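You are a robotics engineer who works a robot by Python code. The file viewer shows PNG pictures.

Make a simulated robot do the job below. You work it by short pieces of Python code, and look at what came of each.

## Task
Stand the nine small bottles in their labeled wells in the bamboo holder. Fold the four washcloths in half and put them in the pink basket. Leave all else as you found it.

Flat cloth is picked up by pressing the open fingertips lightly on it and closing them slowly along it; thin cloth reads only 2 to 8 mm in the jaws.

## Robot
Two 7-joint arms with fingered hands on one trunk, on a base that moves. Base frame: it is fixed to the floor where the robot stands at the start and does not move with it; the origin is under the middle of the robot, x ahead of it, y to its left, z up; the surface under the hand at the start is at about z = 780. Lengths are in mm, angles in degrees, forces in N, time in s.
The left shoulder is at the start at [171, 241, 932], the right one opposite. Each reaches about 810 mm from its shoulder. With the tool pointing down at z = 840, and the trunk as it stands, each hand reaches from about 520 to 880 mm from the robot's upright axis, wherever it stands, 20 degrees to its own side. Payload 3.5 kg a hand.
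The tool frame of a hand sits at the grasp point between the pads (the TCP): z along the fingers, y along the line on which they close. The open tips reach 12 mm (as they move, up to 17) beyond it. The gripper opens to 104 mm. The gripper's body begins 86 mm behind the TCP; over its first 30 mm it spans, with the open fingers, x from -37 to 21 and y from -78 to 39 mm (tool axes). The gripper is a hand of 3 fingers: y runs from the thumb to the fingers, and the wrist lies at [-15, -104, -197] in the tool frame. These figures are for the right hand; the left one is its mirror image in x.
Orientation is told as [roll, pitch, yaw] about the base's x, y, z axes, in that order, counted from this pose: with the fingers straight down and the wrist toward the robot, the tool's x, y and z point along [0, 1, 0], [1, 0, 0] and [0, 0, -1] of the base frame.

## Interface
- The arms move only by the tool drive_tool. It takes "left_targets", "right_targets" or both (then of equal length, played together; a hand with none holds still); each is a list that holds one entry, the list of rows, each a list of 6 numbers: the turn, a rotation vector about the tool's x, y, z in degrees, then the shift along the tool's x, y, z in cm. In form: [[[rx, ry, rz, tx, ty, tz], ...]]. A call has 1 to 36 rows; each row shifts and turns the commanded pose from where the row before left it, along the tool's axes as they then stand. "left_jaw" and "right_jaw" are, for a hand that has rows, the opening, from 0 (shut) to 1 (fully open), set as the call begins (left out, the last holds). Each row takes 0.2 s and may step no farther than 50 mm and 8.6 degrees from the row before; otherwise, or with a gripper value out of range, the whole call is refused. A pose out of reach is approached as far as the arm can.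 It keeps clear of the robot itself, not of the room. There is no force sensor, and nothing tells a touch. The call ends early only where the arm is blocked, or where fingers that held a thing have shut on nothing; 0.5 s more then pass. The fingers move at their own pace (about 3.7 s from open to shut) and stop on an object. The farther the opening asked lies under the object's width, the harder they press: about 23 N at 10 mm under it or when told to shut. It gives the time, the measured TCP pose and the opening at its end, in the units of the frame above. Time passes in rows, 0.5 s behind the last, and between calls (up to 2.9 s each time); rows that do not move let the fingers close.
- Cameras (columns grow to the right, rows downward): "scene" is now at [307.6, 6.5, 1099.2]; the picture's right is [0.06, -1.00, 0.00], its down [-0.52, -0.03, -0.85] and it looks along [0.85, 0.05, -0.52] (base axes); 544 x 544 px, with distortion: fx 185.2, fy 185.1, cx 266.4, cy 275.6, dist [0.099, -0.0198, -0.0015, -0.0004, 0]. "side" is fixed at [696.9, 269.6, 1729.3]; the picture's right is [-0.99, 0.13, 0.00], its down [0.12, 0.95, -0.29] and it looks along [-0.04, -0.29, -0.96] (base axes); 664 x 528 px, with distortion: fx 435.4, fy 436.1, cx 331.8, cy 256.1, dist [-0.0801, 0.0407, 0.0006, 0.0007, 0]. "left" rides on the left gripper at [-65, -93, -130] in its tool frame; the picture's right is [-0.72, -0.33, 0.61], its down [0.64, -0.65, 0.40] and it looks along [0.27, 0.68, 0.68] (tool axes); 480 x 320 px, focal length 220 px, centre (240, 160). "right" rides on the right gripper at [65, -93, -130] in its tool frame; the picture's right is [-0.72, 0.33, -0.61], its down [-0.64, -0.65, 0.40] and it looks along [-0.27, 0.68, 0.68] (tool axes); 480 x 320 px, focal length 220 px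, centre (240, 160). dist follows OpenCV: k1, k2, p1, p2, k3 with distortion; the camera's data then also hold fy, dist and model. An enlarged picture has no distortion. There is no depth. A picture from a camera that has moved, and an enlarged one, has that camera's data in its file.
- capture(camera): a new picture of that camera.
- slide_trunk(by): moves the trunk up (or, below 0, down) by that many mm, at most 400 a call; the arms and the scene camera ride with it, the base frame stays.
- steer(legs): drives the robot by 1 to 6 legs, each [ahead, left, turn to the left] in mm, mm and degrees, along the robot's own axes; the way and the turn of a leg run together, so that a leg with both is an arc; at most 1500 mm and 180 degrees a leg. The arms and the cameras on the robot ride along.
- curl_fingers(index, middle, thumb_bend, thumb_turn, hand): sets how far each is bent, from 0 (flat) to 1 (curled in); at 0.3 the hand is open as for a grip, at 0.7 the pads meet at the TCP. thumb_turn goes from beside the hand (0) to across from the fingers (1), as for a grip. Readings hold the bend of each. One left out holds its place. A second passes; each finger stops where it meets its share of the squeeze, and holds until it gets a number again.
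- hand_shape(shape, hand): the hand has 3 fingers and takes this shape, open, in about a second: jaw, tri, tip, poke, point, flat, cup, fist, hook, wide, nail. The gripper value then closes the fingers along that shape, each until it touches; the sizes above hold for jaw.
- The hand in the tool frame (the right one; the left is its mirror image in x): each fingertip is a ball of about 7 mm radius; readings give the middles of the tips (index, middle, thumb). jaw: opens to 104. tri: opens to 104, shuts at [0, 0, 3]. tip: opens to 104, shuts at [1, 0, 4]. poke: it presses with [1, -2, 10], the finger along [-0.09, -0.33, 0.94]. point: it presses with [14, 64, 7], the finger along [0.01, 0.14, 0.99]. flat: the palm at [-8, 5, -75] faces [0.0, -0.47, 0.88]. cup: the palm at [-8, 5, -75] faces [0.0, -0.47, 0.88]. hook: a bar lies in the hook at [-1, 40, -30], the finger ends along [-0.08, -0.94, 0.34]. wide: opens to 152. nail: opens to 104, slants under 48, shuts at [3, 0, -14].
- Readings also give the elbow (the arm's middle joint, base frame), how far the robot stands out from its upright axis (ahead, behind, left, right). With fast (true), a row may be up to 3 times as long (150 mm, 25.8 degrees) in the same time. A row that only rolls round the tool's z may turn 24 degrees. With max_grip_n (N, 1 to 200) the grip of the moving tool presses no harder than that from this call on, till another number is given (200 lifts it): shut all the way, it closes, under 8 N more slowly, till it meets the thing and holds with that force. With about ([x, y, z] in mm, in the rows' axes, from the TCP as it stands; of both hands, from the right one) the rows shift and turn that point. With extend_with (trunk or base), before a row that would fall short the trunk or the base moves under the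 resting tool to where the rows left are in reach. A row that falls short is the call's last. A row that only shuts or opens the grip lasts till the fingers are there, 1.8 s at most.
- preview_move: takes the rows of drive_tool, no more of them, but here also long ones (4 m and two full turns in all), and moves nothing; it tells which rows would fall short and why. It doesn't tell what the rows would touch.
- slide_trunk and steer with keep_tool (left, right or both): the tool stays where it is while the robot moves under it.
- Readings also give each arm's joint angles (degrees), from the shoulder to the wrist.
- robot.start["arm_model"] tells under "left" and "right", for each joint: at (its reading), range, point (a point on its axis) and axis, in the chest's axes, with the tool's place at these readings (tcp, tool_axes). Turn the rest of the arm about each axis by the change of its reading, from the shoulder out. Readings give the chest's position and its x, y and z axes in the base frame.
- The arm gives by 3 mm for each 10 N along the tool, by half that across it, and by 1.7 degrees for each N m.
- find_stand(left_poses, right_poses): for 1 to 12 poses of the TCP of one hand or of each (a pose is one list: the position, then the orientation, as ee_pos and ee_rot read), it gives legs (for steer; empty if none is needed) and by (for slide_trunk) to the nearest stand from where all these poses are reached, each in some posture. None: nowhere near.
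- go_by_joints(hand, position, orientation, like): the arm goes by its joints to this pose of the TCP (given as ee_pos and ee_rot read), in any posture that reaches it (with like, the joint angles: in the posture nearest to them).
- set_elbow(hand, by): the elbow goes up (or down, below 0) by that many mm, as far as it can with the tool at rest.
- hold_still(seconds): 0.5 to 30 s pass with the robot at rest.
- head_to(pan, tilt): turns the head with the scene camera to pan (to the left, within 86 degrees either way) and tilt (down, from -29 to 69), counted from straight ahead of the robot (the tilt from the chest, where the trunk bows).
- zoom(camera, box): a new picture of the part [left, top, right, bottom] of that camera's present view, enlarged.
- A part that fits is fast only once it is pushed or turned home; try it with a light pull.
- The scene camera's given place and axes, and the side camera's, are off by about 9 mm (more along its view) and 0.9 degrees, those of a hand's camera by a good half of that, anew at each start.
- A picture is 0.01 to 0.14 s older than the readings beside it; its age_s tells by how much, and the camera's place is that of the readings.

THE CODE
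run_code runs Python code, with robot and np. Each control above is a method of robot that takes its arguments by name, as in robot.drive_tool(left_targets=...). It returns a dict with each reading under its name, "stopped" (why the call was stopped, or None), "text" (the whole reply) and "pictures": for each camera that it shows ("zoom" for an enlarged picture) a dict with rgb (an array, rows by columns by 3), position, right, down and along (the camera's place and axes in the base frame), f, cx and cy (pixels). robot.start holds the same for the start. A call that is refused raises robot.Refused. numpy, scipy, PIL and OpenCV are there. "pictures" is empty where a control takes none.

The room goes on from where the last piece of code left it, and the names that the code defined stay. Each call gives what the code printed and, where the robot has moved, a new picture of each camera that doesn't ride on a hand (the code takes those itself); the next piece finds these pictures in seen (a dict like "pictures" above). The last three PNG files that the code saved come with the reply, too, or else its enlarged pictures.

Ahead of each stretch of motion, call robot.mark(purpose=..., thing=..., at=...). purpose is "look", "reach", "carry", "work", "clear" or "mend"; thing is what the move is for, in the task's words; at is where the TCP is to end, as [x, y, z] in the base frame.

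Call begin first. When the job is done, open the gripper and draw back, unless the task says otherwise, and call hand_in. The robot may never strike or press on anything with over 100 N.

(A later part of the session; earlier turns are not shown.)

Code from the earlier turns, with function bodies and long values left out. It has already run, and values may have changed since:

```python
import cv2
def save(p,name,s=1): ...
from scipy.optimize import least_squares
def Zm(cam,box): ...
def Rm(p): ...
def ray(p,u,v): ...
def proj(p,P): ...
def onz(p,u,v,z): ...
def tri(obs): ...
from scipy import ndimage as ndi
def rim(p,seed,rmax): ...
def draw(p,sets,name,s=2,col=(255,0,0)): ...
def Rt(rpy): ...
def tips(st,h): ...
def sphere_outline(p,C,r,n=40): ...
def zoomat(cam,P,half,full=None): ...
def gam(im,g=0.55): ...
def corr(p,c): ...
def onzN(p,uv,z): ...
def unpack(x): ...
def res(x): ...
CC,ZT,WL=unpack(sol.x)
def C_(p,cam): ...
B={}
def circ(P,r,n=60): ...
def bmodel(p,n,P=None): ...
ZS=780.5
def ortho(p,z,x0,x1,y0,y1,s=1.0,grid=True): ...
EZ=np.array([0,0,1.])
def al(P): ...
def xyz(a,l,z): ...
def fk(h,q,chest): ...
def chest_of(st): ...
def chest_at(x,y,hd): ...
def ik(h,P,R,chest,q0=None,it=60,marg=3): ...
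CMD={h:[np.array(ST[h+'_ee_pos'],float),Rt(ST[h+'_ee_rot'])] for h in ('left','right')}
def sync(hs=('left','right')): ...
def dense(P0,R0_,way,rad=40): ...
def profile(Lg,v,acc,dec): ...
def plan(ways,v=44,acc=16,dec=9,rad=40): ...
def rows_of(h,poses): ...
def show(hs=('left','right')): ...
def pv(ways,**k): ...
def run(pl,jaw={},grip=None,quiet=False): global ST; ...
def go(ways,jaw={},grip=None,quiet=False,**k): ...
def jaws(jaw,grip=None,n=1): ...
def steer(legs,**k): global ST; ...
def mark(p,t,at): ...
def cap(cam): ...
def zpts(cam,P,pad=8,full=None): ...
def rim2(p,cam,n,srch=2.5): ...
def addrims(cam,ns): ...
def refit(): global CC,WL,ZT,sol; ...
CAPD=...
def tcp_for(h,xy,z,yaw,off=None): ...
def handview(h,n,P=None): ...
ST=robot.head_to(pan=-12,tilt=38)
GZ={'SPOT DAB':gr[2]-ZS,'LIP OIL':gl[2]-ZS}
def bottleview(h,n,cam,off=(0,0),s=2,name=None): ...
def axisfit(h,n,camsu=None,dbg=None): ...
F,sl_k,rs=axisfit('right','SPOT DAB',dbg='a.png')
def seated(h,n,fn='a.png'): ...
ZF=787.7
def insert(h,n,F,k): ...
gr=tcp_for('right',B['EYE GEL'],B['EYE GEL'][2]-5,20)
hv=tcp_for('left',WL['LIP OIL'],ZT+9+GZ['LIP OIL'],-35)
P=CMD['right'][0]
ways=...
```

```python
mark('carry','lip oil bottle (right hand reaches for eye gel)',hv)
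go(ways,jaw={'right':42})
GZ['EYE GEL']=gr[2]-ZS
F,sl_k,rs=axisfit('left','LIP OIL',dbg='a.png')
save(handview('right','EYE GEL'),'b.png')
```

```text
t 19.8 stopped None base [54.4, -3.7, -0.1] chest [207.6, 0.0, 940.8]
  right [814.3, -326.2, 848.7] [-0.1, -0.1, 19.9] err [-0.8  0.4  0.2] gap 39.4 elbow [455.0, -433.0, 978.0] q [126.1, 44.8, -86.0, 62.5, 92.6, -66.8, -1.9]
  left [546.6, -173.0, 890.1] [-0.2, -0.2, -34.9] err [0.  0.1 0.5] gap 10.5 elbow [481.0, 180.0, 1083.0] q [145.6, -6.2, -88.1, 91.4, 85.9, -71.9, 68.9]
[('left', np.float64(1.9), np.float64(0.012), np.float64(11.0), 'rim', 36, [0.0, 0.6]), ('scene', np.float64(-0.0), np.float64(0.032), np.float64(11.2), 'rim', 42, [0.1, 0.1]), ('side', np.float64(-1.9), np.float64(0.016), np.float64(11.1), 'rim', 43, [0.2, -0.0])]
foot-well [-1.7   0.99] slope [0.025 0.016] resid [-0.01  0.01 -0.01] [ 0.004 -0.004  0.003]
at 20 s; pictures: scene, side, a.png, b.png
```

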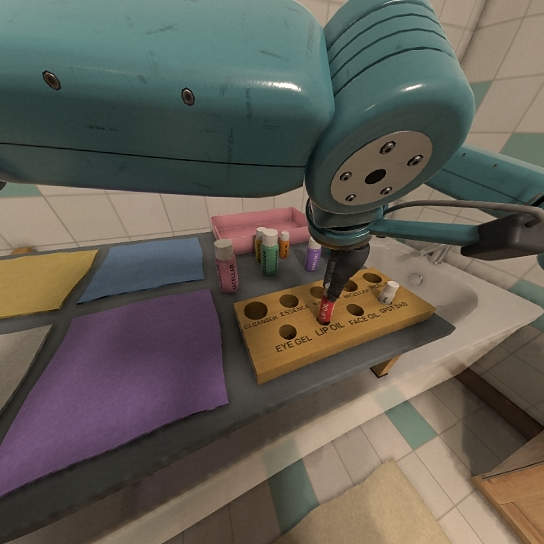

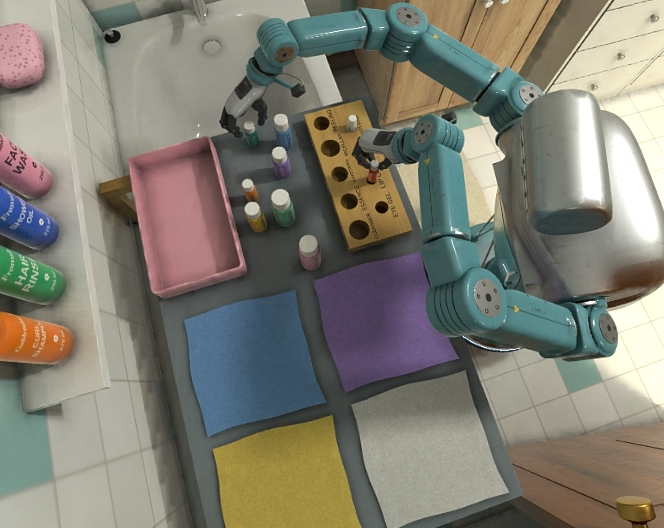

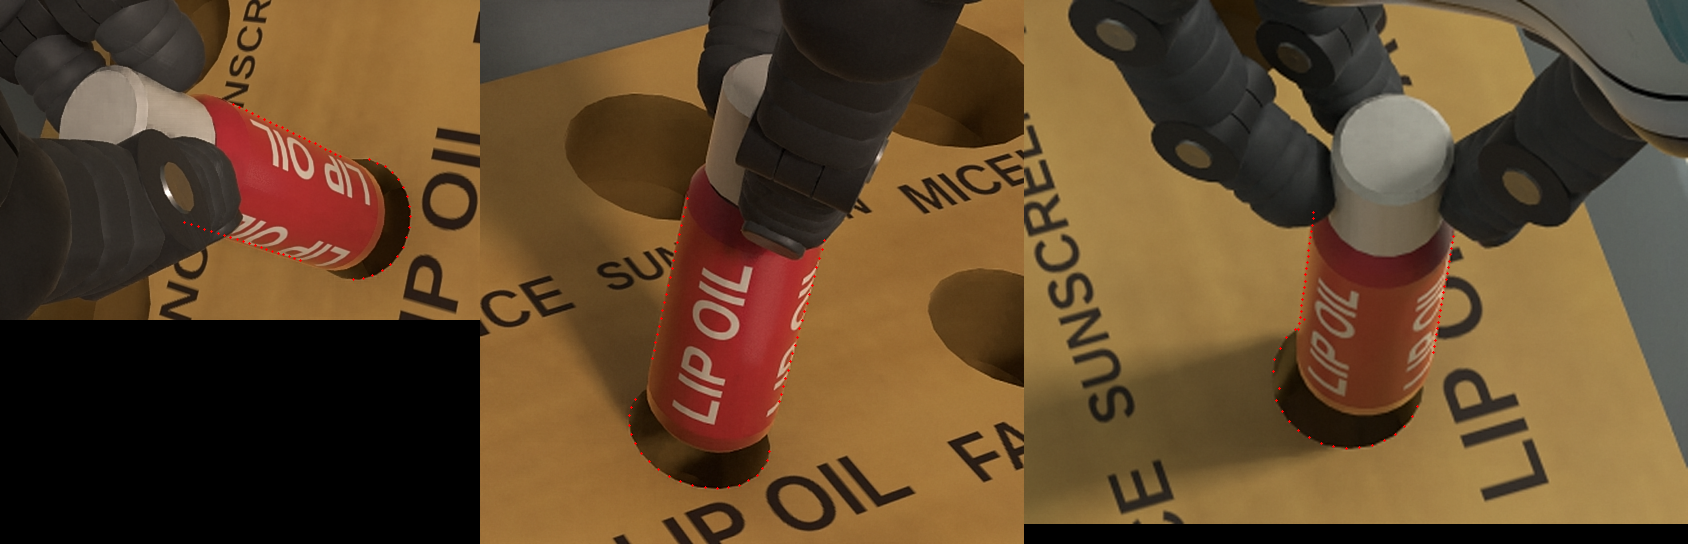

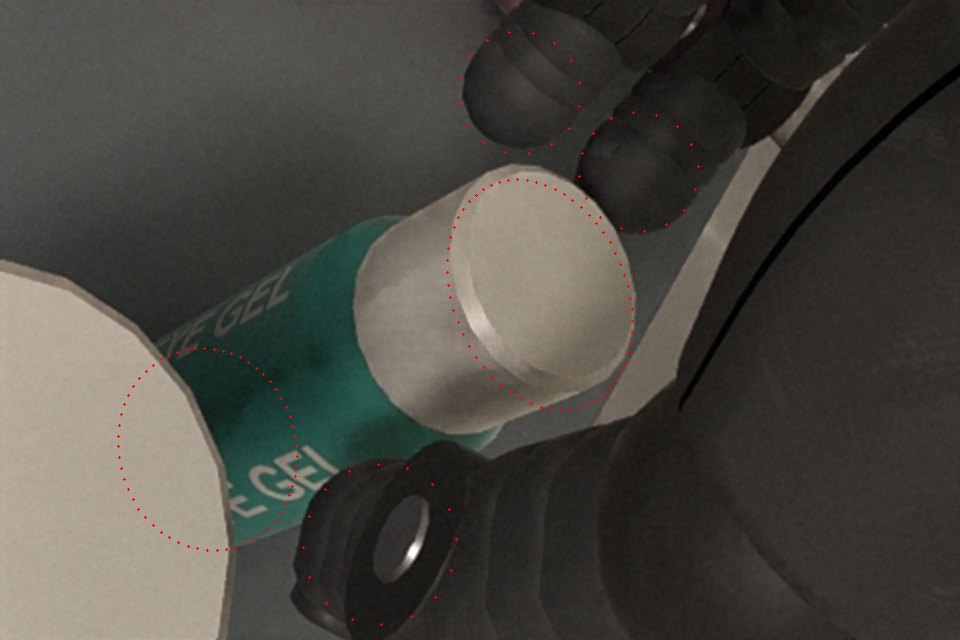

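```python
insert('left','LIP OIL',F,sl_k)
seated('left','LIP OIL');
```

```text
t 21.4 stopped None base [54.4, -3.7, -0.1] chest [207.6, 0.0, 940.8]
  left [548.1, -174.3, 856.4] [-0.2, -0.3, -34.9] err [ 0.2 -0.1  0.7] gap 10.5 elbow [489.0, 178.0, 1068.0] q [142.6, -6.5, -91.0, 94.2, 81.5, -69.8, 72.5]
at 21 s; pictures: scene, side, a.png
```

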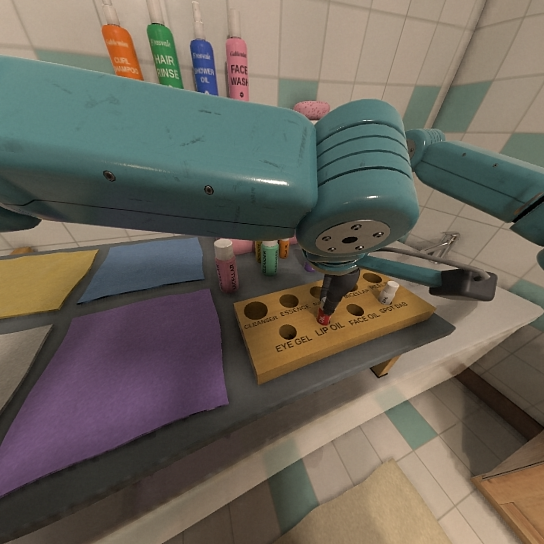

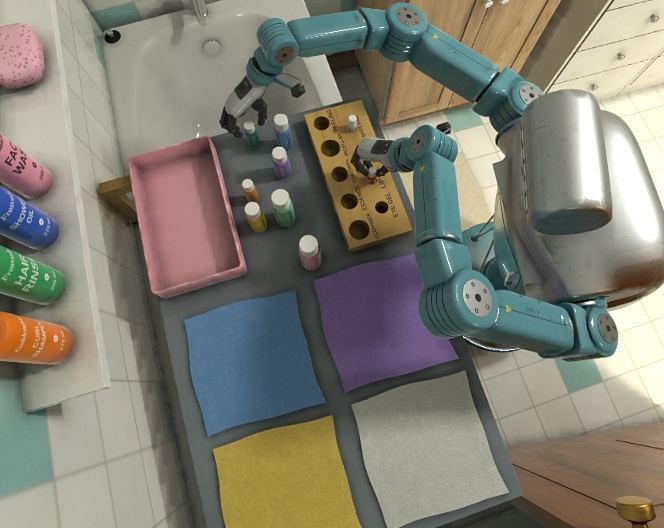

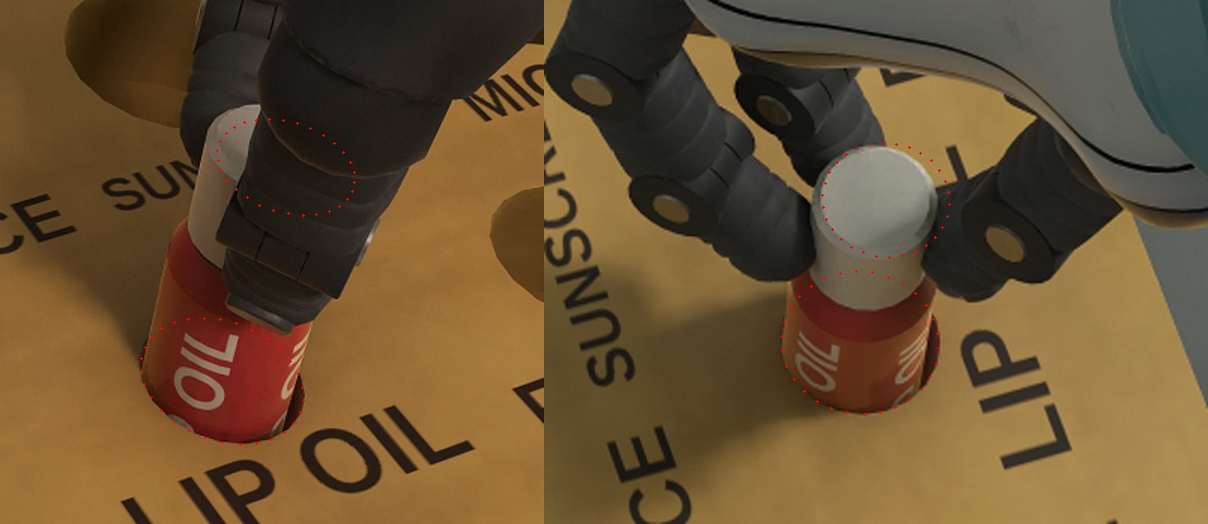

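```python
mark('clear','lip oil bottle',[620,230,930])
jaws({'left':34,'right':0},grip=10)
hv=tcp_for('right',WL['EYE GEL'],ZT+9+GZ['EYE GEL'],20)
Pl=CMD['left'][0];Pr=CMD['right'][0]
ways={'left':[(Pl+[0,0,55],None,25),([575,0,930],[0,0,-20],60),([620,230,930],[0,0,0])],
      'right':[(Pr+[0,0,75],None,30),([795,-310,975],None,40),([690,-220,970],None,60),(hv+[12,0,45],None,30),(hv+[0,0,15],None,10),(hv,None)]}
r=pv(ways)
if 'every row is in reach' in r['text']:
    mark('carry','eye gel bottle',hv)
    go(ways)
    F,sl_k,rs=axisfit('right','EYE GEL',dbg='a.png')
```

```text
t 23.2 stopped None base [54.4, -3.7, -0.1] chest [207.7, 0.0, 940.7]
  left [548.0, -174.1, 855.8] [-0.2, -0.2, -34.9] err [0.1 0.1 0.1] gap 33.9 elbow [489.0, 178.0, 1068.0] q [142.6, -6.5, -91.0, 94.2, 81.6, -69.8, 72.5]
  right [814.4, -326.1, 848.5] [-0.1, -0.1, 19.9] err [-0.7  0.5  0. ] gap 16.0 elbow [455.0, -433.0, 978.0] q [126.1, 44.8, -86.0, 62.5, 92.6, -66.8, -1.9]
15 rows: every row is in reach
left fingertips at the last pose, as now bent (base frame): [[643.0, 224.0, 926.0], [643.0, 241.0, 926.0], [594.0, 230.0, 927.0]]
right fingertips at the last pose, as now bent (base frame): [[545.0, -88.0, 886.0], [550.0, -104.0, 886.0], [517.0, -105.0, 887.0]]
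t 26.6 stopped None base [54.4, -3.7, -0.1] chest [208.0, -0.1, 940.1]
  left [619.6, 230.4, 930.3] [0.1, -0.2, 0.2] err [-0.4  0.4  0.3] gap 33.9 elbow [382.0, 476.0, 1042.0] q [150.8, 56.4, -91.7, 118.0, 87.7, -87.9, 61.7]
  right [534.3, -98.5, 889.8] [0.0, -0.1, 19.9] err [-0.1 -0.1 -0.1] gap 16.0 elbow [431.0, -426.0, 1055.0] q [145.7, 43.2, -84.2, 133.9, 88.9, -82.4, 74.4]
[('right', np.float64(-0.3), np.float64(0.0), np.float64(14.0), 'rim', 35, [0.3, -0.3]), ('scene', np.float64(-0.3), np.float64(-0.004), np.float64(14.1), 'rim', 38, [0.2, -0.0]), ('side', np.float64(-1.7), np.float64(-0.008), np.float64(13.5), 'rim', 37, [0.1, -0.2])]
foot-well [-1.89  0.39] slope [-0.009  0.001] resid [-0.01  0.01 -0.  ] [-0.001  0.001 -0.   ]
at 27 s; pictures: scene, side, a.png
```

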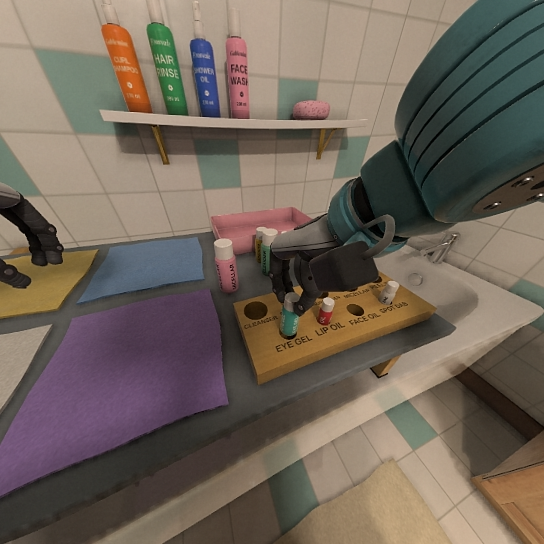

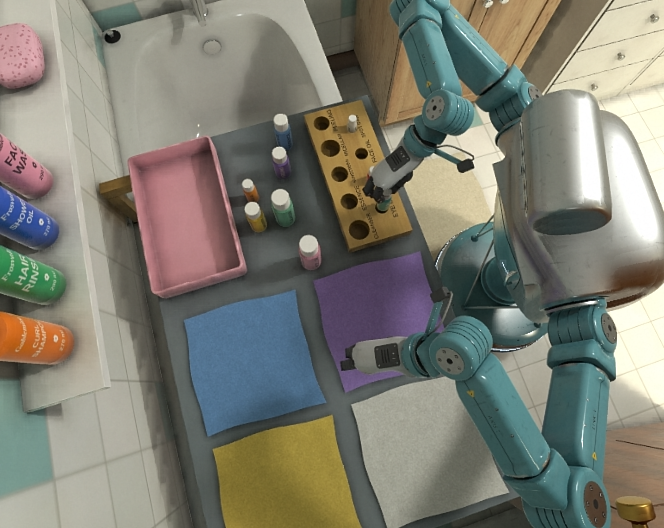

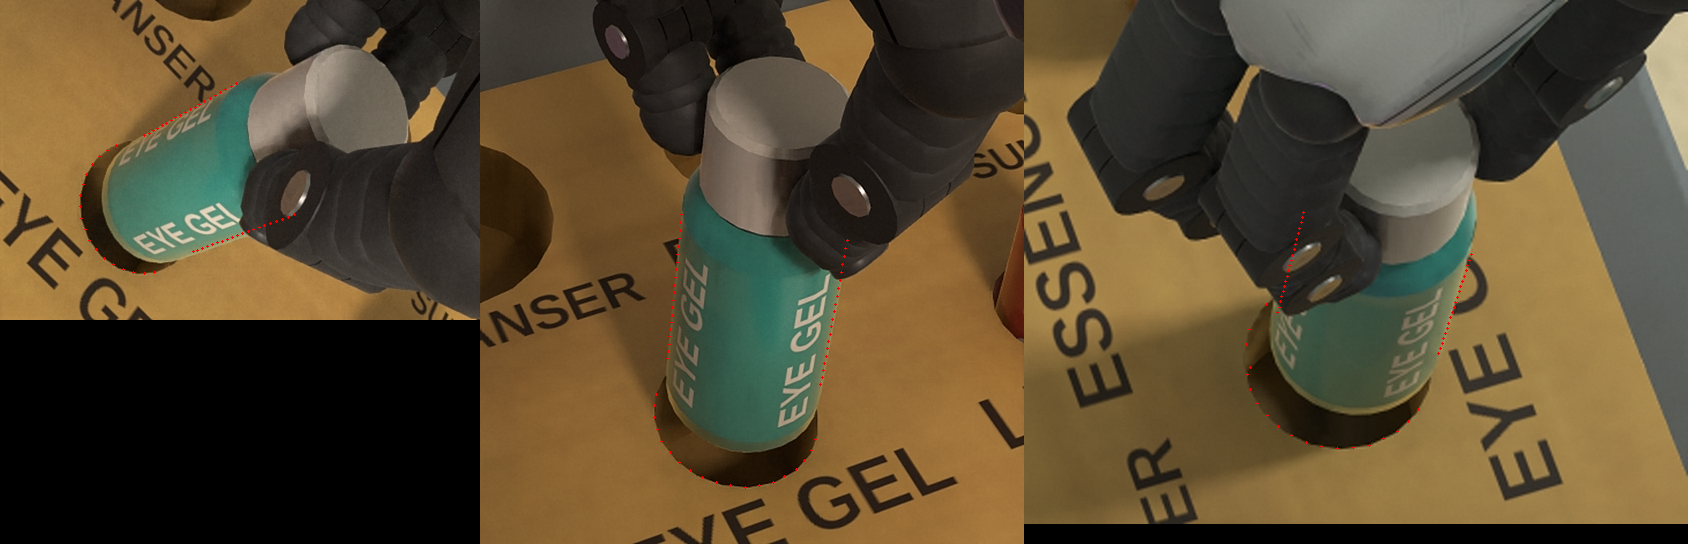

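```python
def finish(n,F,k,openg):
    insert('right',n,F,k)
    im=seated('right',n,None)
    e=ST['right_ee_pos'][2]-CMD['right'][0][2]
    assert e<2.0,('not home',e)
    mark('clear',n.lower()+' bottle',CMD['right'][0]+[0,0,40])
    jaws({'right':openg})
    return im
def reach(n,yaw,zc,pre,dz=5):
    g=tcp_for('right',B[n],B[n][2]-dz,yaw)+[.7,0,0];P=CMD['right'][0];GZ[n]=g[2]-ZS
    mark('reach',n.lower()+' bottle',g)
    go({'right':[([P[0],P[1],max(zc,P[2]+42)],None,min(35,max(zc-P[2],42)-24)),([g[0],g[1],max(zc,g[2]+48)],[0,0,yaw],min(35,max(zc-g[2],48)-28)),(g,None)]},jaw={'right':pre})
    return handview('right',n)
im=finish('EYE GEL',F,sl_k,40);save(im,'a.png')
save(reach('FACE OIL',4,930,42),'b.png')
```

```text
t 28.3 stopped None base [54.4, -3.7, -0.1] chest [208.0, -0.0, 940.1]
  right [536.3, -98.6, 856.2] [0.0, -0.1, 19.9] err [-0.   0.3  0.2] gap 16.0 elbow [439.0, -428.0, 1039.0] q [141.6, 43.6, -86.9, 137.4, 82.5, -80.9, 77.3]
t 29.7 stopped None base [54.4, -3.7, -0.1] chest [208.0, -0.0, 940.1]
  right [536.3, -98.6, 856.3] [-0.1, -0.1, 19.9] err [-0.   0.3  0.3] gap 38.6 elbow [439.0, -428.0, 1039.0] q [141.6, 43.6, -86.9, 137.4, 82.5, -80.9, 77.3]
t 32.9 stopped None base [54.4, -3.7, -0.1] chest [207.7, 0.0, 940.7]
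  right [827.3, -173.6, 853.4] [-0.2, -0.2, 4.1] err [-0.1 -0.2  0.1] gap 40.6 elbow [498.0, -354.0, 1004.0] q [130.2, 27.4, -93.1, 67.8, 78.0, -69.0, 39.4]
at 33 s; pictures: scene, side, a.png, b.png
```

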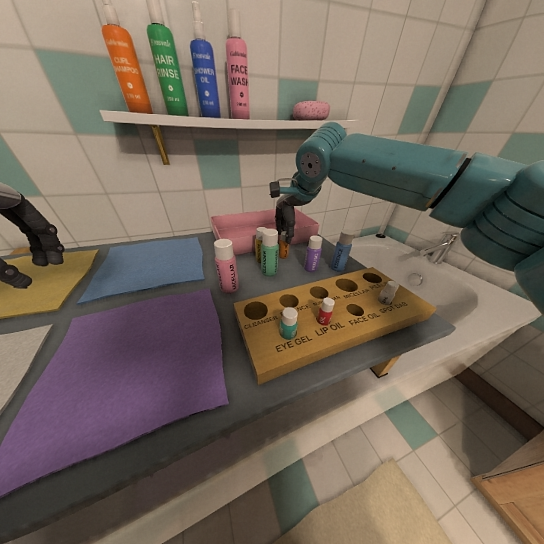

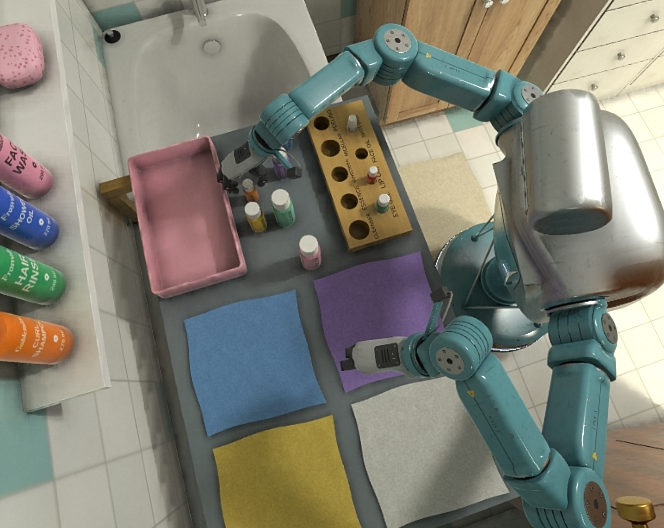

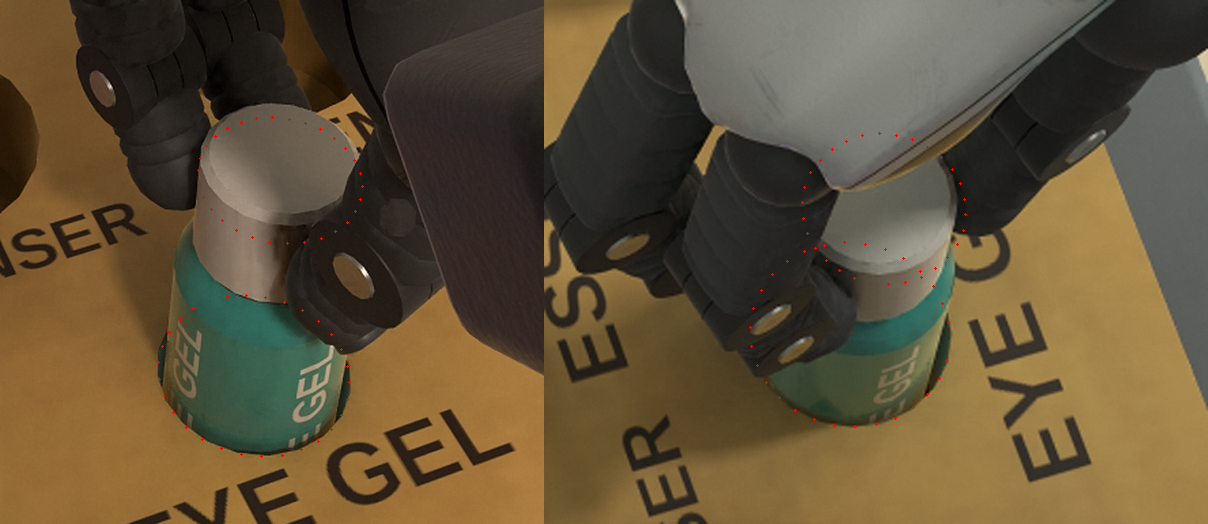

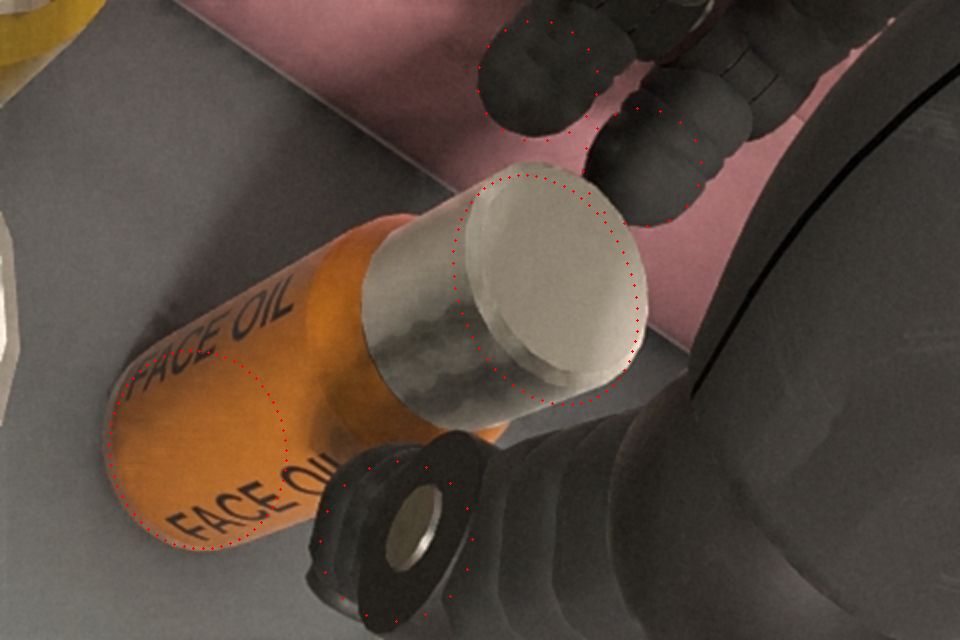

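```python
def carry(n,yaw,via,grip=10,dbg='a.png'):
    jaws({'right':0},grip=grip)
    hv=tcp_for('right',WL[n],ZT+9+GZ[n],yaw,np.array([-1.7,-1.5,0]))
    ways={'right':via+[(hv+[0,0,18],[0,0,yaw],12),(hv,None)]}
    r=pv(ways);assert 'every row is in reach' in r['text']
    mark('carry',n.lower()+' bottle',hv)
    go(ways)
    return axisfit('right',n,dbg=dbg)
P=CMD['right'][0]
F,sl_k,rs=carry('FACE OIL',8,[(P+[0,0,60],None,30),([795,-177,958],None,40),([690,-190,950],None,50),([590,-238,925],[0,0,8],25)])
```

```text
t 34.7 stopped None base [54.4, -3.7, -0.1] chest [207.7, 0.0, 940.7]
  right [827.3, -173.5, 853.3] [-0.2, -0.2, 4.1] err [-0.1 -0.1  0. ] gap 15.2 elbow [498.0, -354.0, 1004.0] q [130.2, 27.4, -93.1, 67.8, 78.0, -69.0, 39.4]
12 rows: every row is in reach
right fingertips at the last pose, as now bent (base frame): [[573.0, -233.0, 891.0], [575.0, -250.0, 891.0], [543.0, -243.0, 892.0]]
t 37.5 stopped None base [54.4, -3.7, -0.1] chest [208.1, -0.0, 940.0]
  right [561.3, -240.5, 894.6] [0.1, 0.0, 7.9] err [-0.3  0.2 -0.1] gap 13.3 elbow [344.0, -510.0, 1005.0] q [146.2, 68.1, -86.1, 132.9, 89.5, -86.0, 58.4]
[('right', np.float64(0.6), np.float64(-0.02), np.float64(14.4), 'rim', 41, [0.3, 0.0]), ('scene', np.float64(0.1), np.float64(-0.016), np.float64(14.3), 'rim', 46, [0.1, 0.1]), ('side', np.float64(-0.8), np.float64(-0.012), np.float64(14.1), 'rim', 35, [0.0, 0.2])]
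foot-well [0.55 1.03] slope [-0.014 -0.012] resid [-0.09  0.1  -0.04] [ 0.003 -0.003  0.001]
at 38 s; pictures: scene, side, a.png
```

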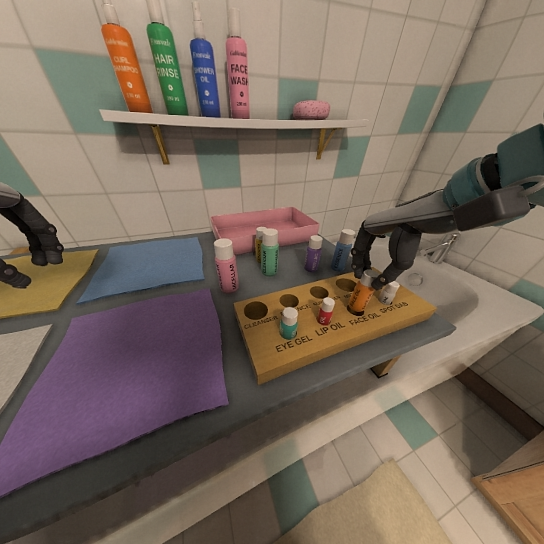

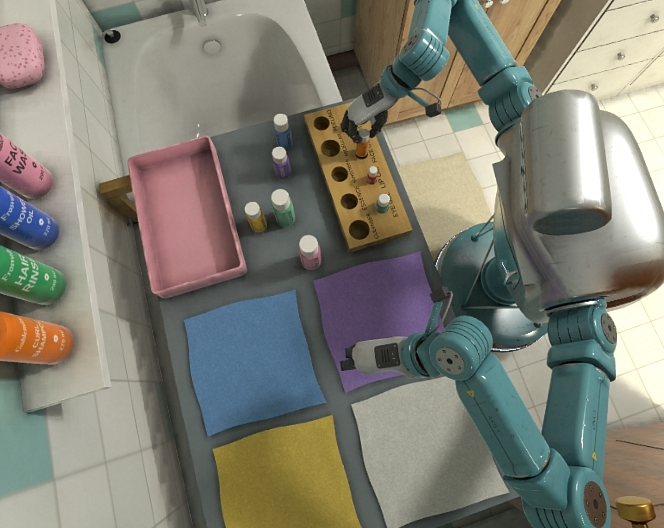

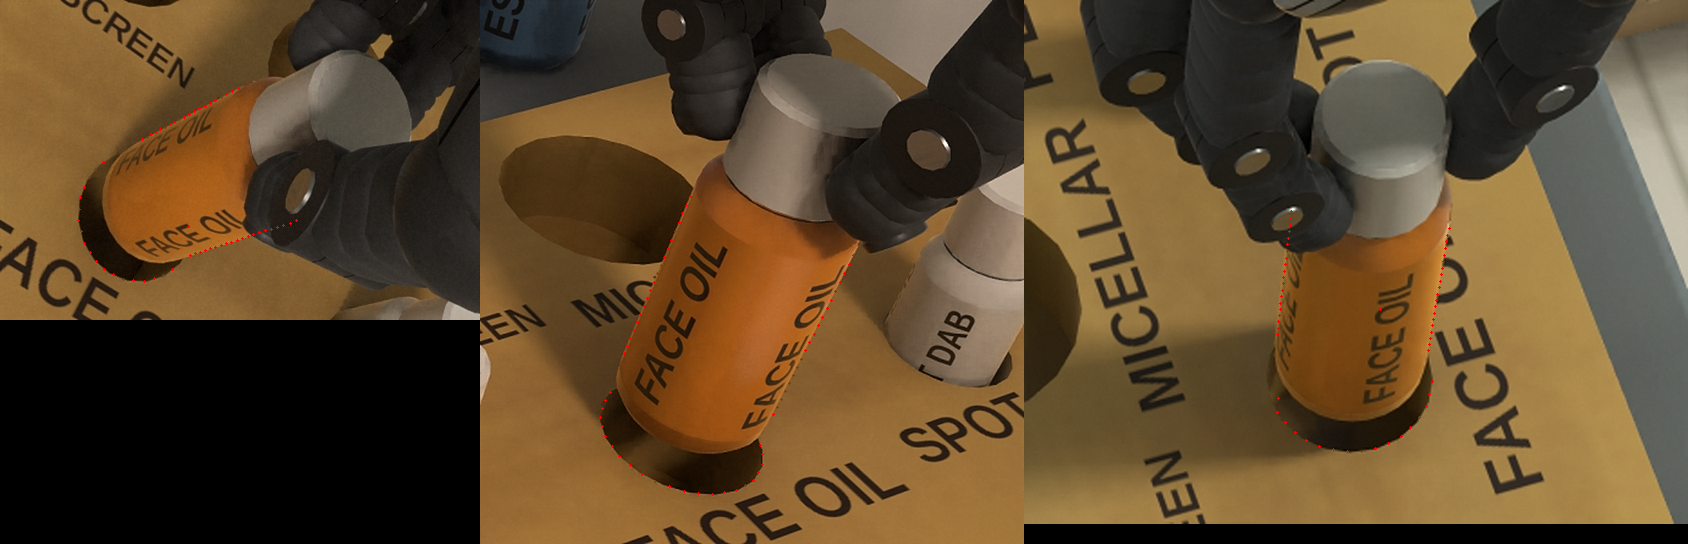

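```python
im=finish('FACE OIL',F,sl_k,42);save(im,'a.png')
save(reach('PEELING',6,905,50,dz=7),'b.png')
P=CMD['right'][0]
F,sl_k,rs=carry('PEELING',8,[(P+[0,0,45],None,25),([680,-255,935],None,40)],grip=12,dbg='c.png')
```

```text
t 39.0 stopped None base [54.4, -3.7, -0.1] chest [208.0, -0.0, 940.0]
  right [561.4, -241.5, 861.2] [0.1, 0.0, 7.9] err [ 0.4 -0.2  0.4] gap 13.3 elbow [341.0, -515.0, 990.0] q [141.8, 70.3, -87.9, 136.8, 84.2, -83.0, 60.2]
t 40.3 stopped None base [54.4, -3.7, -0.1] chest [208.1, -0.0, 940.0]
  right [561.2, -241.5, 860.8] [0.1, 0.1, 7.9] err [ 0.2 -0.2  0. ] gap 39.8 elbow [341.0, -515.0, 990.0] q [141.8, 70.4, -87.9, 136.8, 84.2, -83.0, 60.1]
t 42.8 stopped None base [54.4, -3.7, -0.1] chest [207.2, 0.0, 941.6]
  right [750.5, -232.3, 865.2] [0.0, -0.1, 6.1] err [ 0.1 -0.  -0.3] gap 47.6 elbow [442.0, -439.0, 1007.0] q [134.3, 46.4, -93.1, 92.7, 79.2, -72.1, 42.7]
t 44.6 stopped None base [54.4, -3.7, -0.1] chest [207.3, 0.0, 941.6]
  right [750.6, -232.3, 865.6] [0.0, 0.0, 6.1] err [ 0.2 -0.   0.1] gap 20.7 elbow [442.0, -439.0, 1007.0] q [134.3, 46.4, -93.1, 92.6, 79.3, -72.1, 42.7]
9 rows: every row is in reach
right fingertips at the last pose, as now bent (base frame): [[660.0, -327.0, 902.0], [663.0, -345.0, 903.0], [624.0, -339.0, 904.0]]
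t 46.8 stopped None base [54.4, -3.7, -0.1] chest [207.1, -0.1, 942.1]
  right [645.5, -336.1, 906.7] [-0.1, 0.1, 7.9] err [-0.2 -0.2 -0.3] gap 20.7 elbow [338.0, -516.0, 990.0] q [140.7, 70.8, -87.0, 109.3, 87.8, -81.3, 31.9]
[('right', np.float64(-0.4), np.float64(0.0), np.float64(19.0), 'rim', 34, [0.2, 0.8]), ('scene', np.float64(-1.4), np.float64(0.0), np.float64(18.5), 'rim', 45, [-0.1, 0.3]), ('side', np.float64(-1.1), np.float64(-0.02), np.float64(18.3), 'rim', 33, [-0.1, 0.0])]
foot-well [ 0.09 -1.3 ] slope [-0.018  0.013] resid [-0.1   0.13 -0.05] [ 0.003 -0.004  0.002]
at 47 s; pictures: scene, side, a.png, b.png, c.png
```

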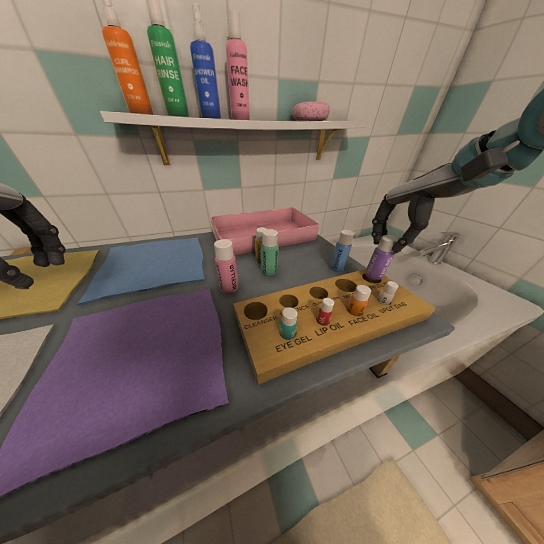

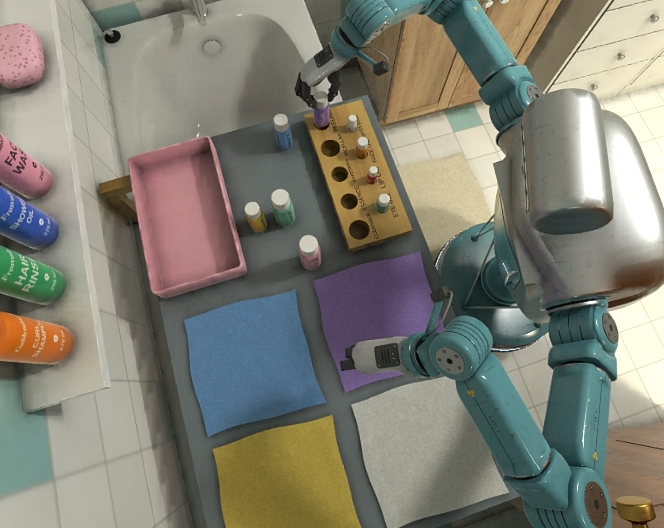

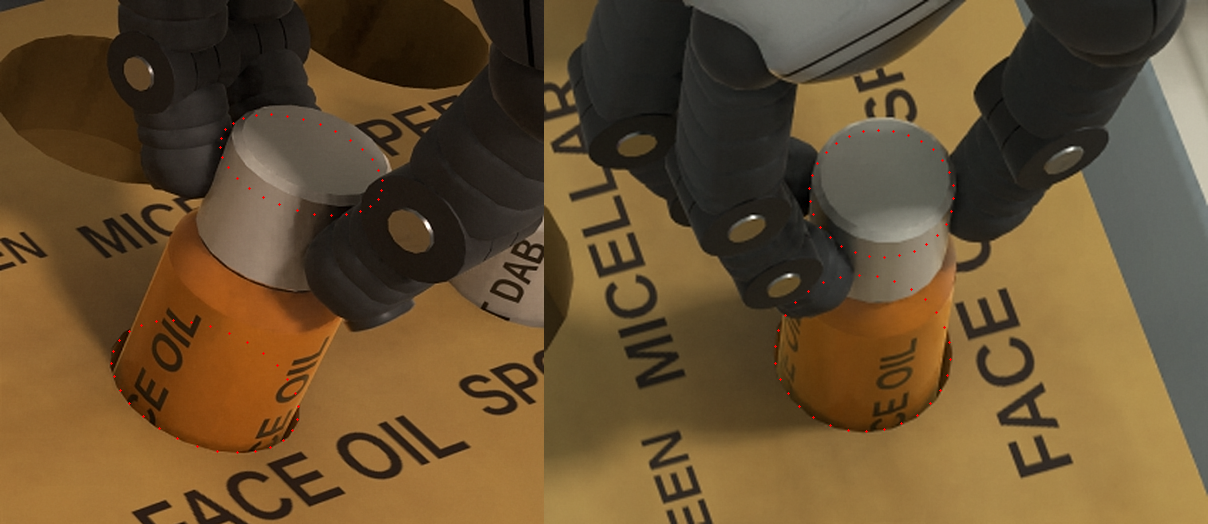

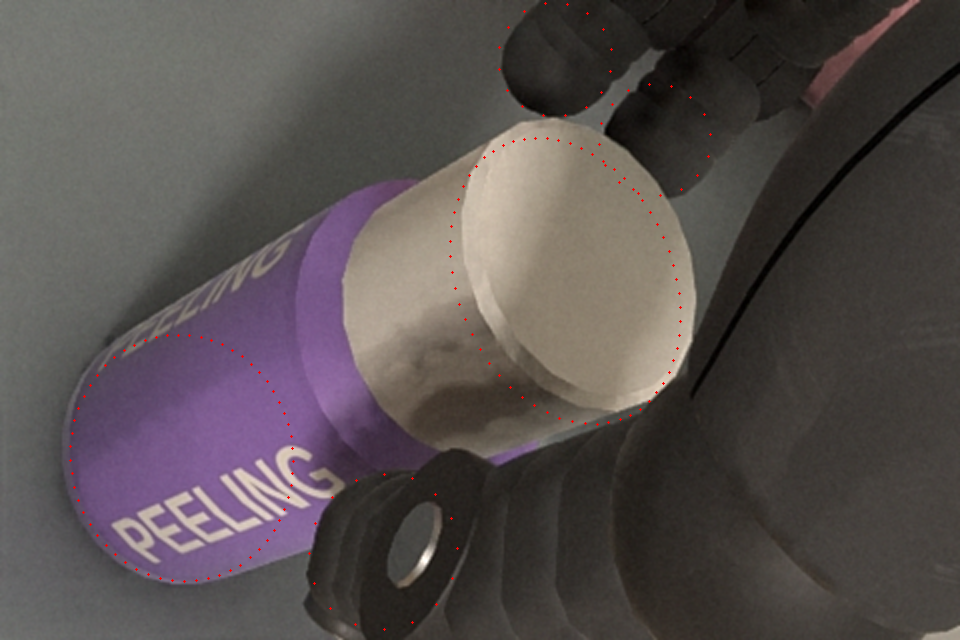

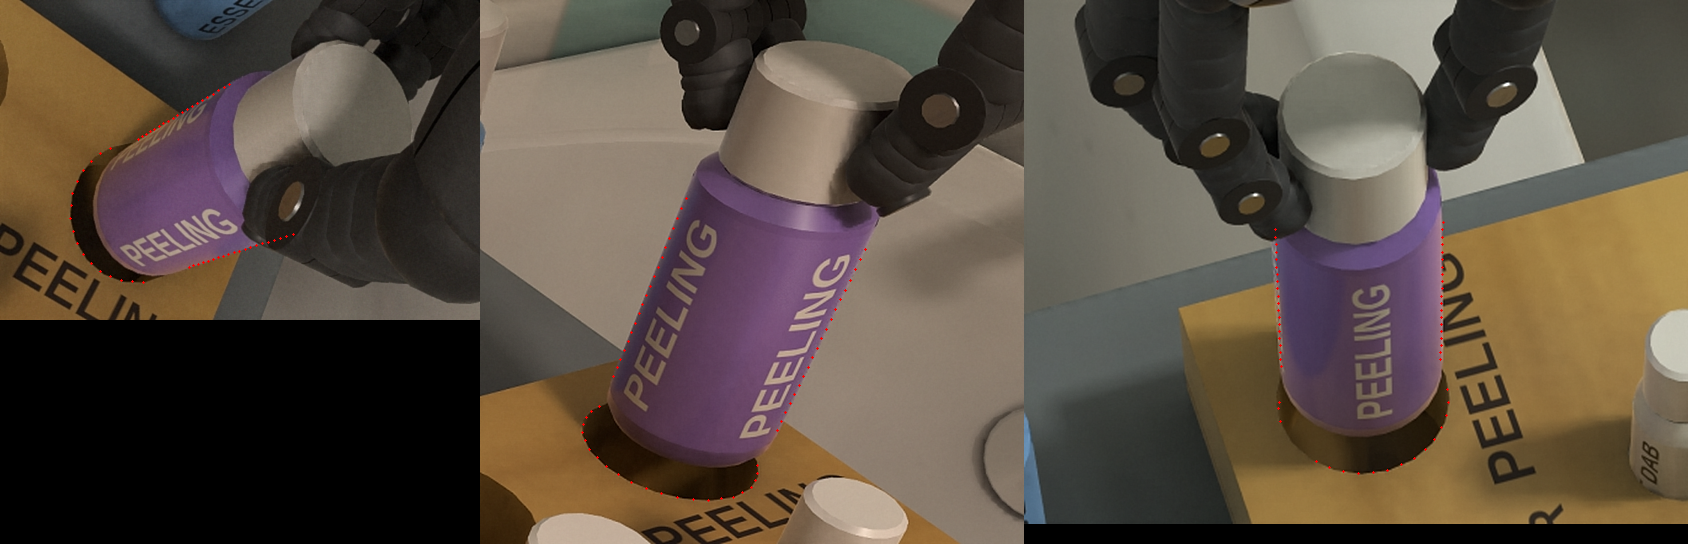

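```python
im=finish('PEELING',F,sl_k,49);save(im,'a.png')
save(reach('ESSENCE',8,925,50,dz=7),'b.png')
P=CMD['right'][0]
F,sl_k,rs=carry('ESSENCE',12,[(P+[0,0,50],None,28),([680,-205,950],None,50)],grip=12,dbg='c.png')
```

```text
t 48.3 stopped None base [54.4, -3.7, -0.1] chest [207.0, 0.0, 942.1]
  right [646.1, -335.2, 873.8] [-0.1, 0.0, 7.9] err [ 0.4 -0.2  0.8] gap 19.1 elbow [332.0, -520.0, 977.0] q [136.7, 73.0, -88.1, 112.8, 84.6, -77.2, 33.5]
t 49.8 stopped None base [54.4, -3.7, -0.1] chest [207.0, 0.0, 942.1]
  right [645.9, -335.3, 873.3] [-0.1, 0.1, 7.9] err [ 0.2 -0.3  0.3] gap 48.8 elbow [332.0, -521.0, 977.0] q [136.7, 73.0, -88.1, 112.8, 84.6, -77.2, 33.5]
t 51.9 stopped None base [54.4, -3.7, -0.1] chest [207.9, 0.0, 940.3]
  right [739.3, -307.2, 881.0] [-0.1, 0.1, 7.8] err [ 0.2 -0.1 -0.2] gap 49.9 elbow [407.0, -473.0, 999.0] q [135.9, 55.7, -91.6, 91.0, 84.4, -72.8, 29.2]
t 53.9 stopped None base [54.4, -3.7, -0.1] chest [208.0, 0.0, 940.3]
  right [739.3, -307.1, 881.0] [-0.1, 0.1, 7.9] err [ 0.2 -0.  -0.2] gap 25.0 elbow [407.0, -474.0, 999.0] q [135.9, 55.7, -91.5, 91.0, 84.4, -72.7, 29.2]
10 rows: every row is in reach
right fingertips at the last pose, as now bent (base frame): [[625.0, -113.0, 918.0], [627.0, -129.0, 918.0], [588.0, -127.0, 919.0]]
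t 56.4 stopped None base [54.4, -3.7, -0.1] chest [207.8, 0.0, 940.6]
  right [607.5, -122.3, 922.2] [0.0, 0.2, 11.9] err [-0.1  0.1 -0.4] gap 23.8 elbow [433.0, -421.0, 1060.0] q [146.6, 42.0, -87.5, 117.8, 88.3, -84.2, 66.0]
[('right', np.float64(0.7), np.float64(-0.004), np.float64(19.0), 'rim', 33, [-0.3, -0.2]), ('scene', np.float64(0.7), np.float64(0.0), np.float64(18.8), 'rim', 33, [0.2, 0.0]), ('side', np.float64(-0.5), np.float64(0.012), np.float64(18.9), 'rim', 21, [0.0, 0.0])]
foot-well [0.75 0.99] slope [ 0.011 -0.007] resid [-0.2  0.2  0. ] [ 0.002 -0.002 -0.   ]
at 56 s; pictures: scene, side, a.png, b.png, c.png
```

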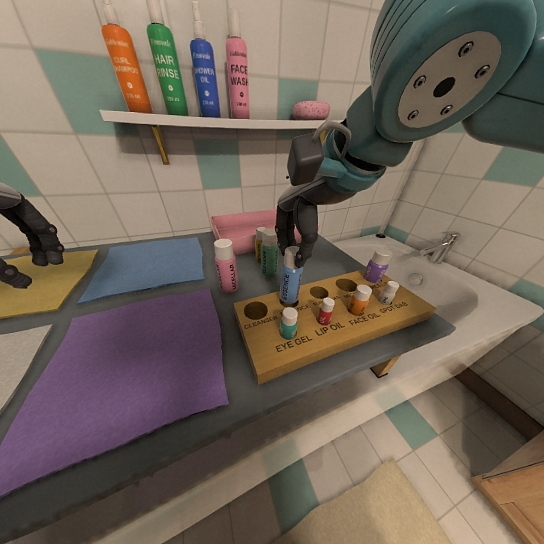

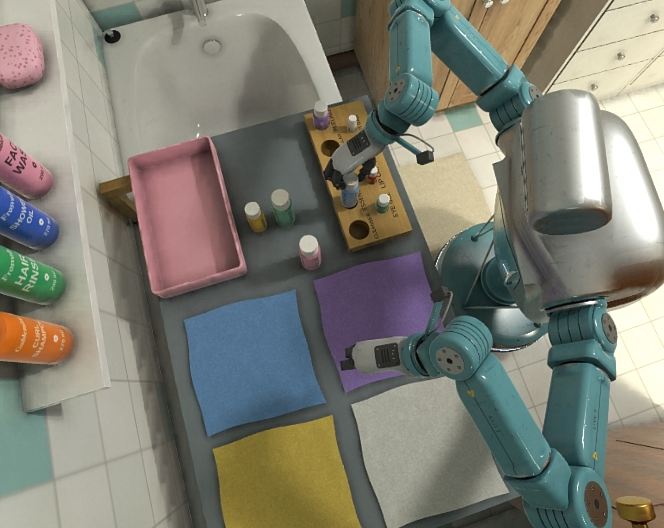

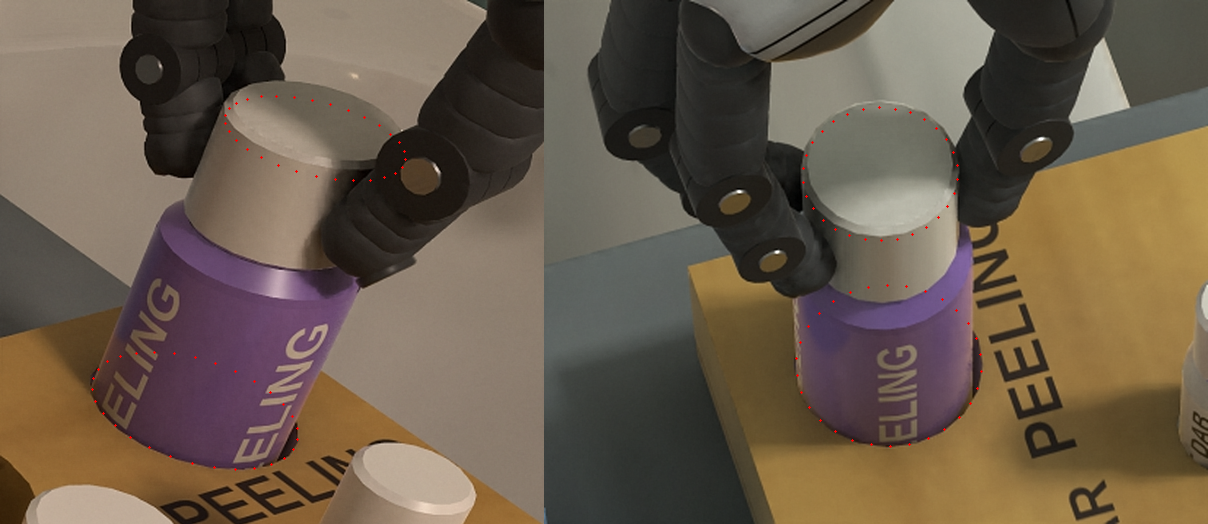

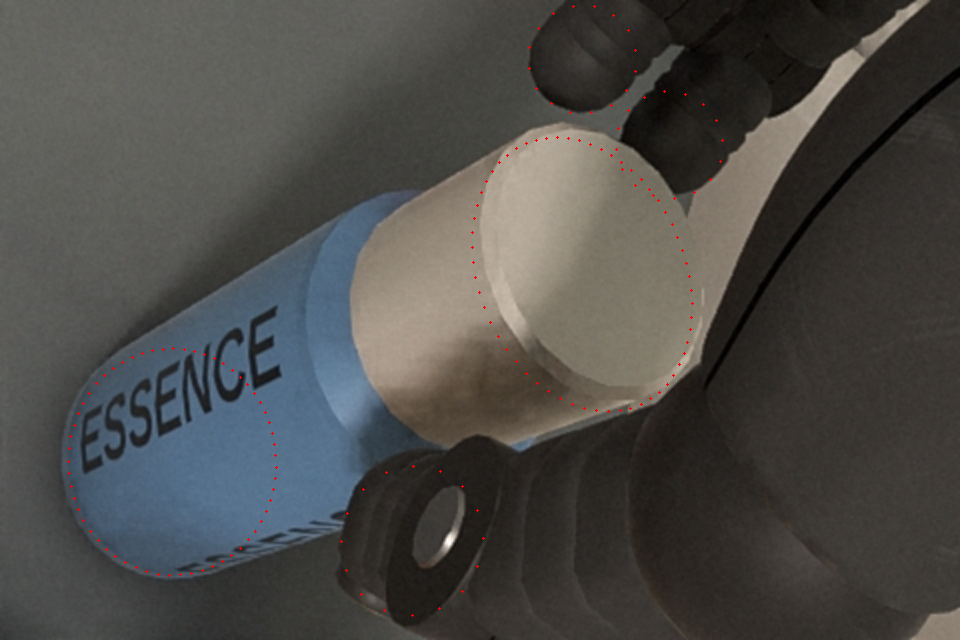

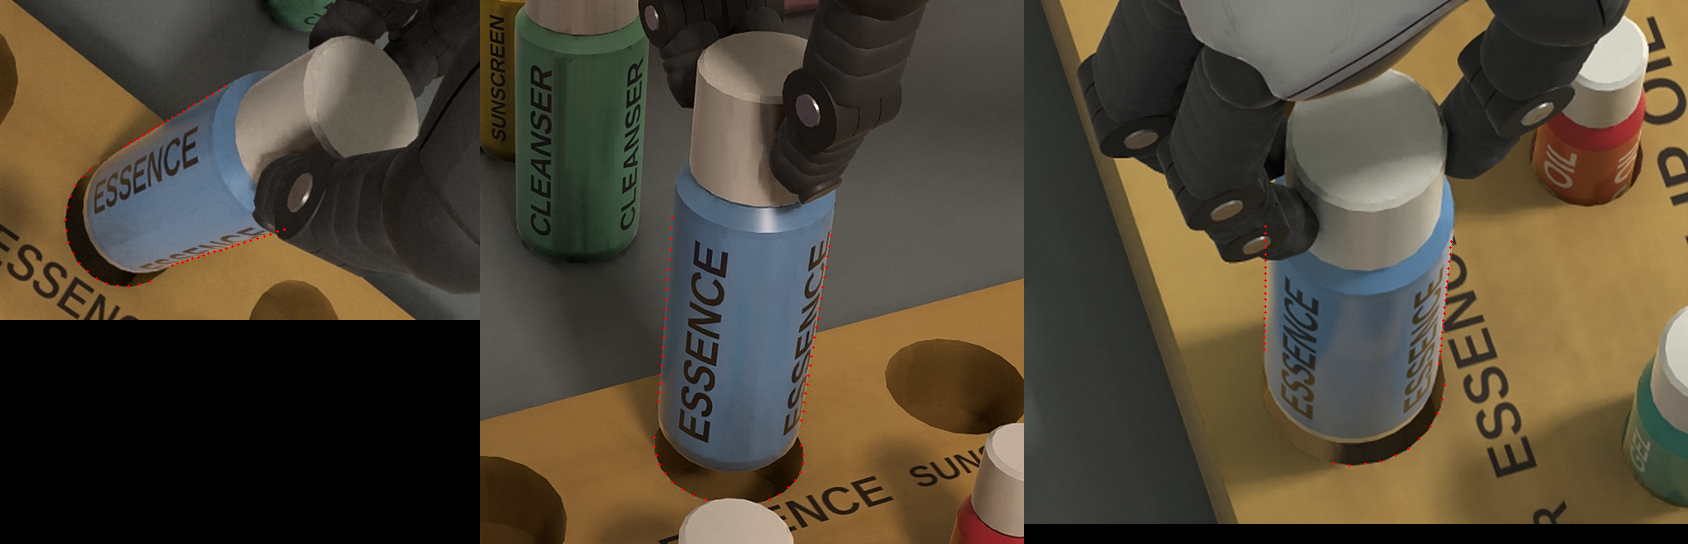

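```python
im=finish('ESSENCE',F,sl_k,50);save(im,'a.png')
save(reach('MICELLAR',16,940,57,dz=8),'b.png')
P=CMD['right'][0]
F,sl_k,rs=carry('MICELLAR',8,[(P+[0,0,50],None,28),([684,-110,960],None,40),([668,-190,962],None,40)],grip=15,dbg='c.png')
```

```text
t 58.1 stopped None base [54.4, -3.7, -0.1] chest [207.7, 0.0, 940.6]
  right [606.7, -123.3, 888.8] [0.0, 0.2, 11.9] err [ 0.1 -0.1  0.1] gap 24.2 elbow [437.0, -427.0, 1044.0] q [143.1, 43.4, -89.1, 122.1, 83.7, -82.2, 69.0]
t 59.5 stopped None base [54.4, -3.7, -0.1] chest [207.8, 0.0, 940.6]
  right [606.7, -123.3, 888.5] [0.0, 0.2, 11.9] err [ 0.1 -0.1 -0.2] gap 48.0 elbow [437.0, -427.0, 1044.0] q [143.1, 43.4, -89.1, 122.1, 83.7, -82.2, 69.0]
t 61.7 stopped None base [54.4, -3.7, -0.1] chest [207.6, -0.0, 940.9]
  right [708.4, -2.5, 894.8] [-0.1, 0.1, 15.8] err [ 0.2 -0.1 -0.8] gap 55.4 elbow [499.0, -298.0, 1049.0] q [138.4, 16.3, -91.0, 86.6, 81.2, -76.0, 57.6]
t 63.6 stopped None base [54.4, -3.7, -0.1] chest [207.6, -0.0, 940.9]
  right [708.3, -2.3, 895.0] [-0.1, 0.1, 15.9] err [ 0.1  0.1 -0.6] gap 28.1 elbow [499.0, -298.0, 1049.0] q [138.4, 16.3, -91.0, 86.7, 81.2, -76.0, 57.6]
12 rows: every row is in reach
right fingertips at the last pose, as now bent (base frame): [[653.0, -256.0, 933.0], [654.0, -273.0, 933.0], [609.0, -267.0, 934.0]]
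t 66.3 stopped None base [54.4, -3.7, -0.1] chest [207.7, -0.1, 940.9]
  right [633.0, -265.3, 936.5] [0.0, -0.1, 8.3] err [-0.  -0.6 -0.6] gap 27.7 elbow [370.0, -493.0, 1018.0] q [145.3, 61.8, -86.0, 112.6, 89.5, -85.6, 44.0]
[('right', np.float64(0.3), np.float64(-0.016), np.float64(22.6), 'rim', 32, [-0.1, 0.3]), ('scene', np.float64(-0.2), np.float64(0.0), np.float64(21.8), 'rim', 32, [0.1, 0.3]), ('side', np.float64(-1.2), np.float64(-0.004), np.float64(22.1), 'rim', 37, [-0.1, -0.0])]
foot-well [ 0.58 -0.15] slope [-0.003 -0.009] resid [-0.08  0.1  -0.03] [ 0.007 -0.008  0.002]
at 66 s; pictures: scene, side, a.png, b.png, c.png
```

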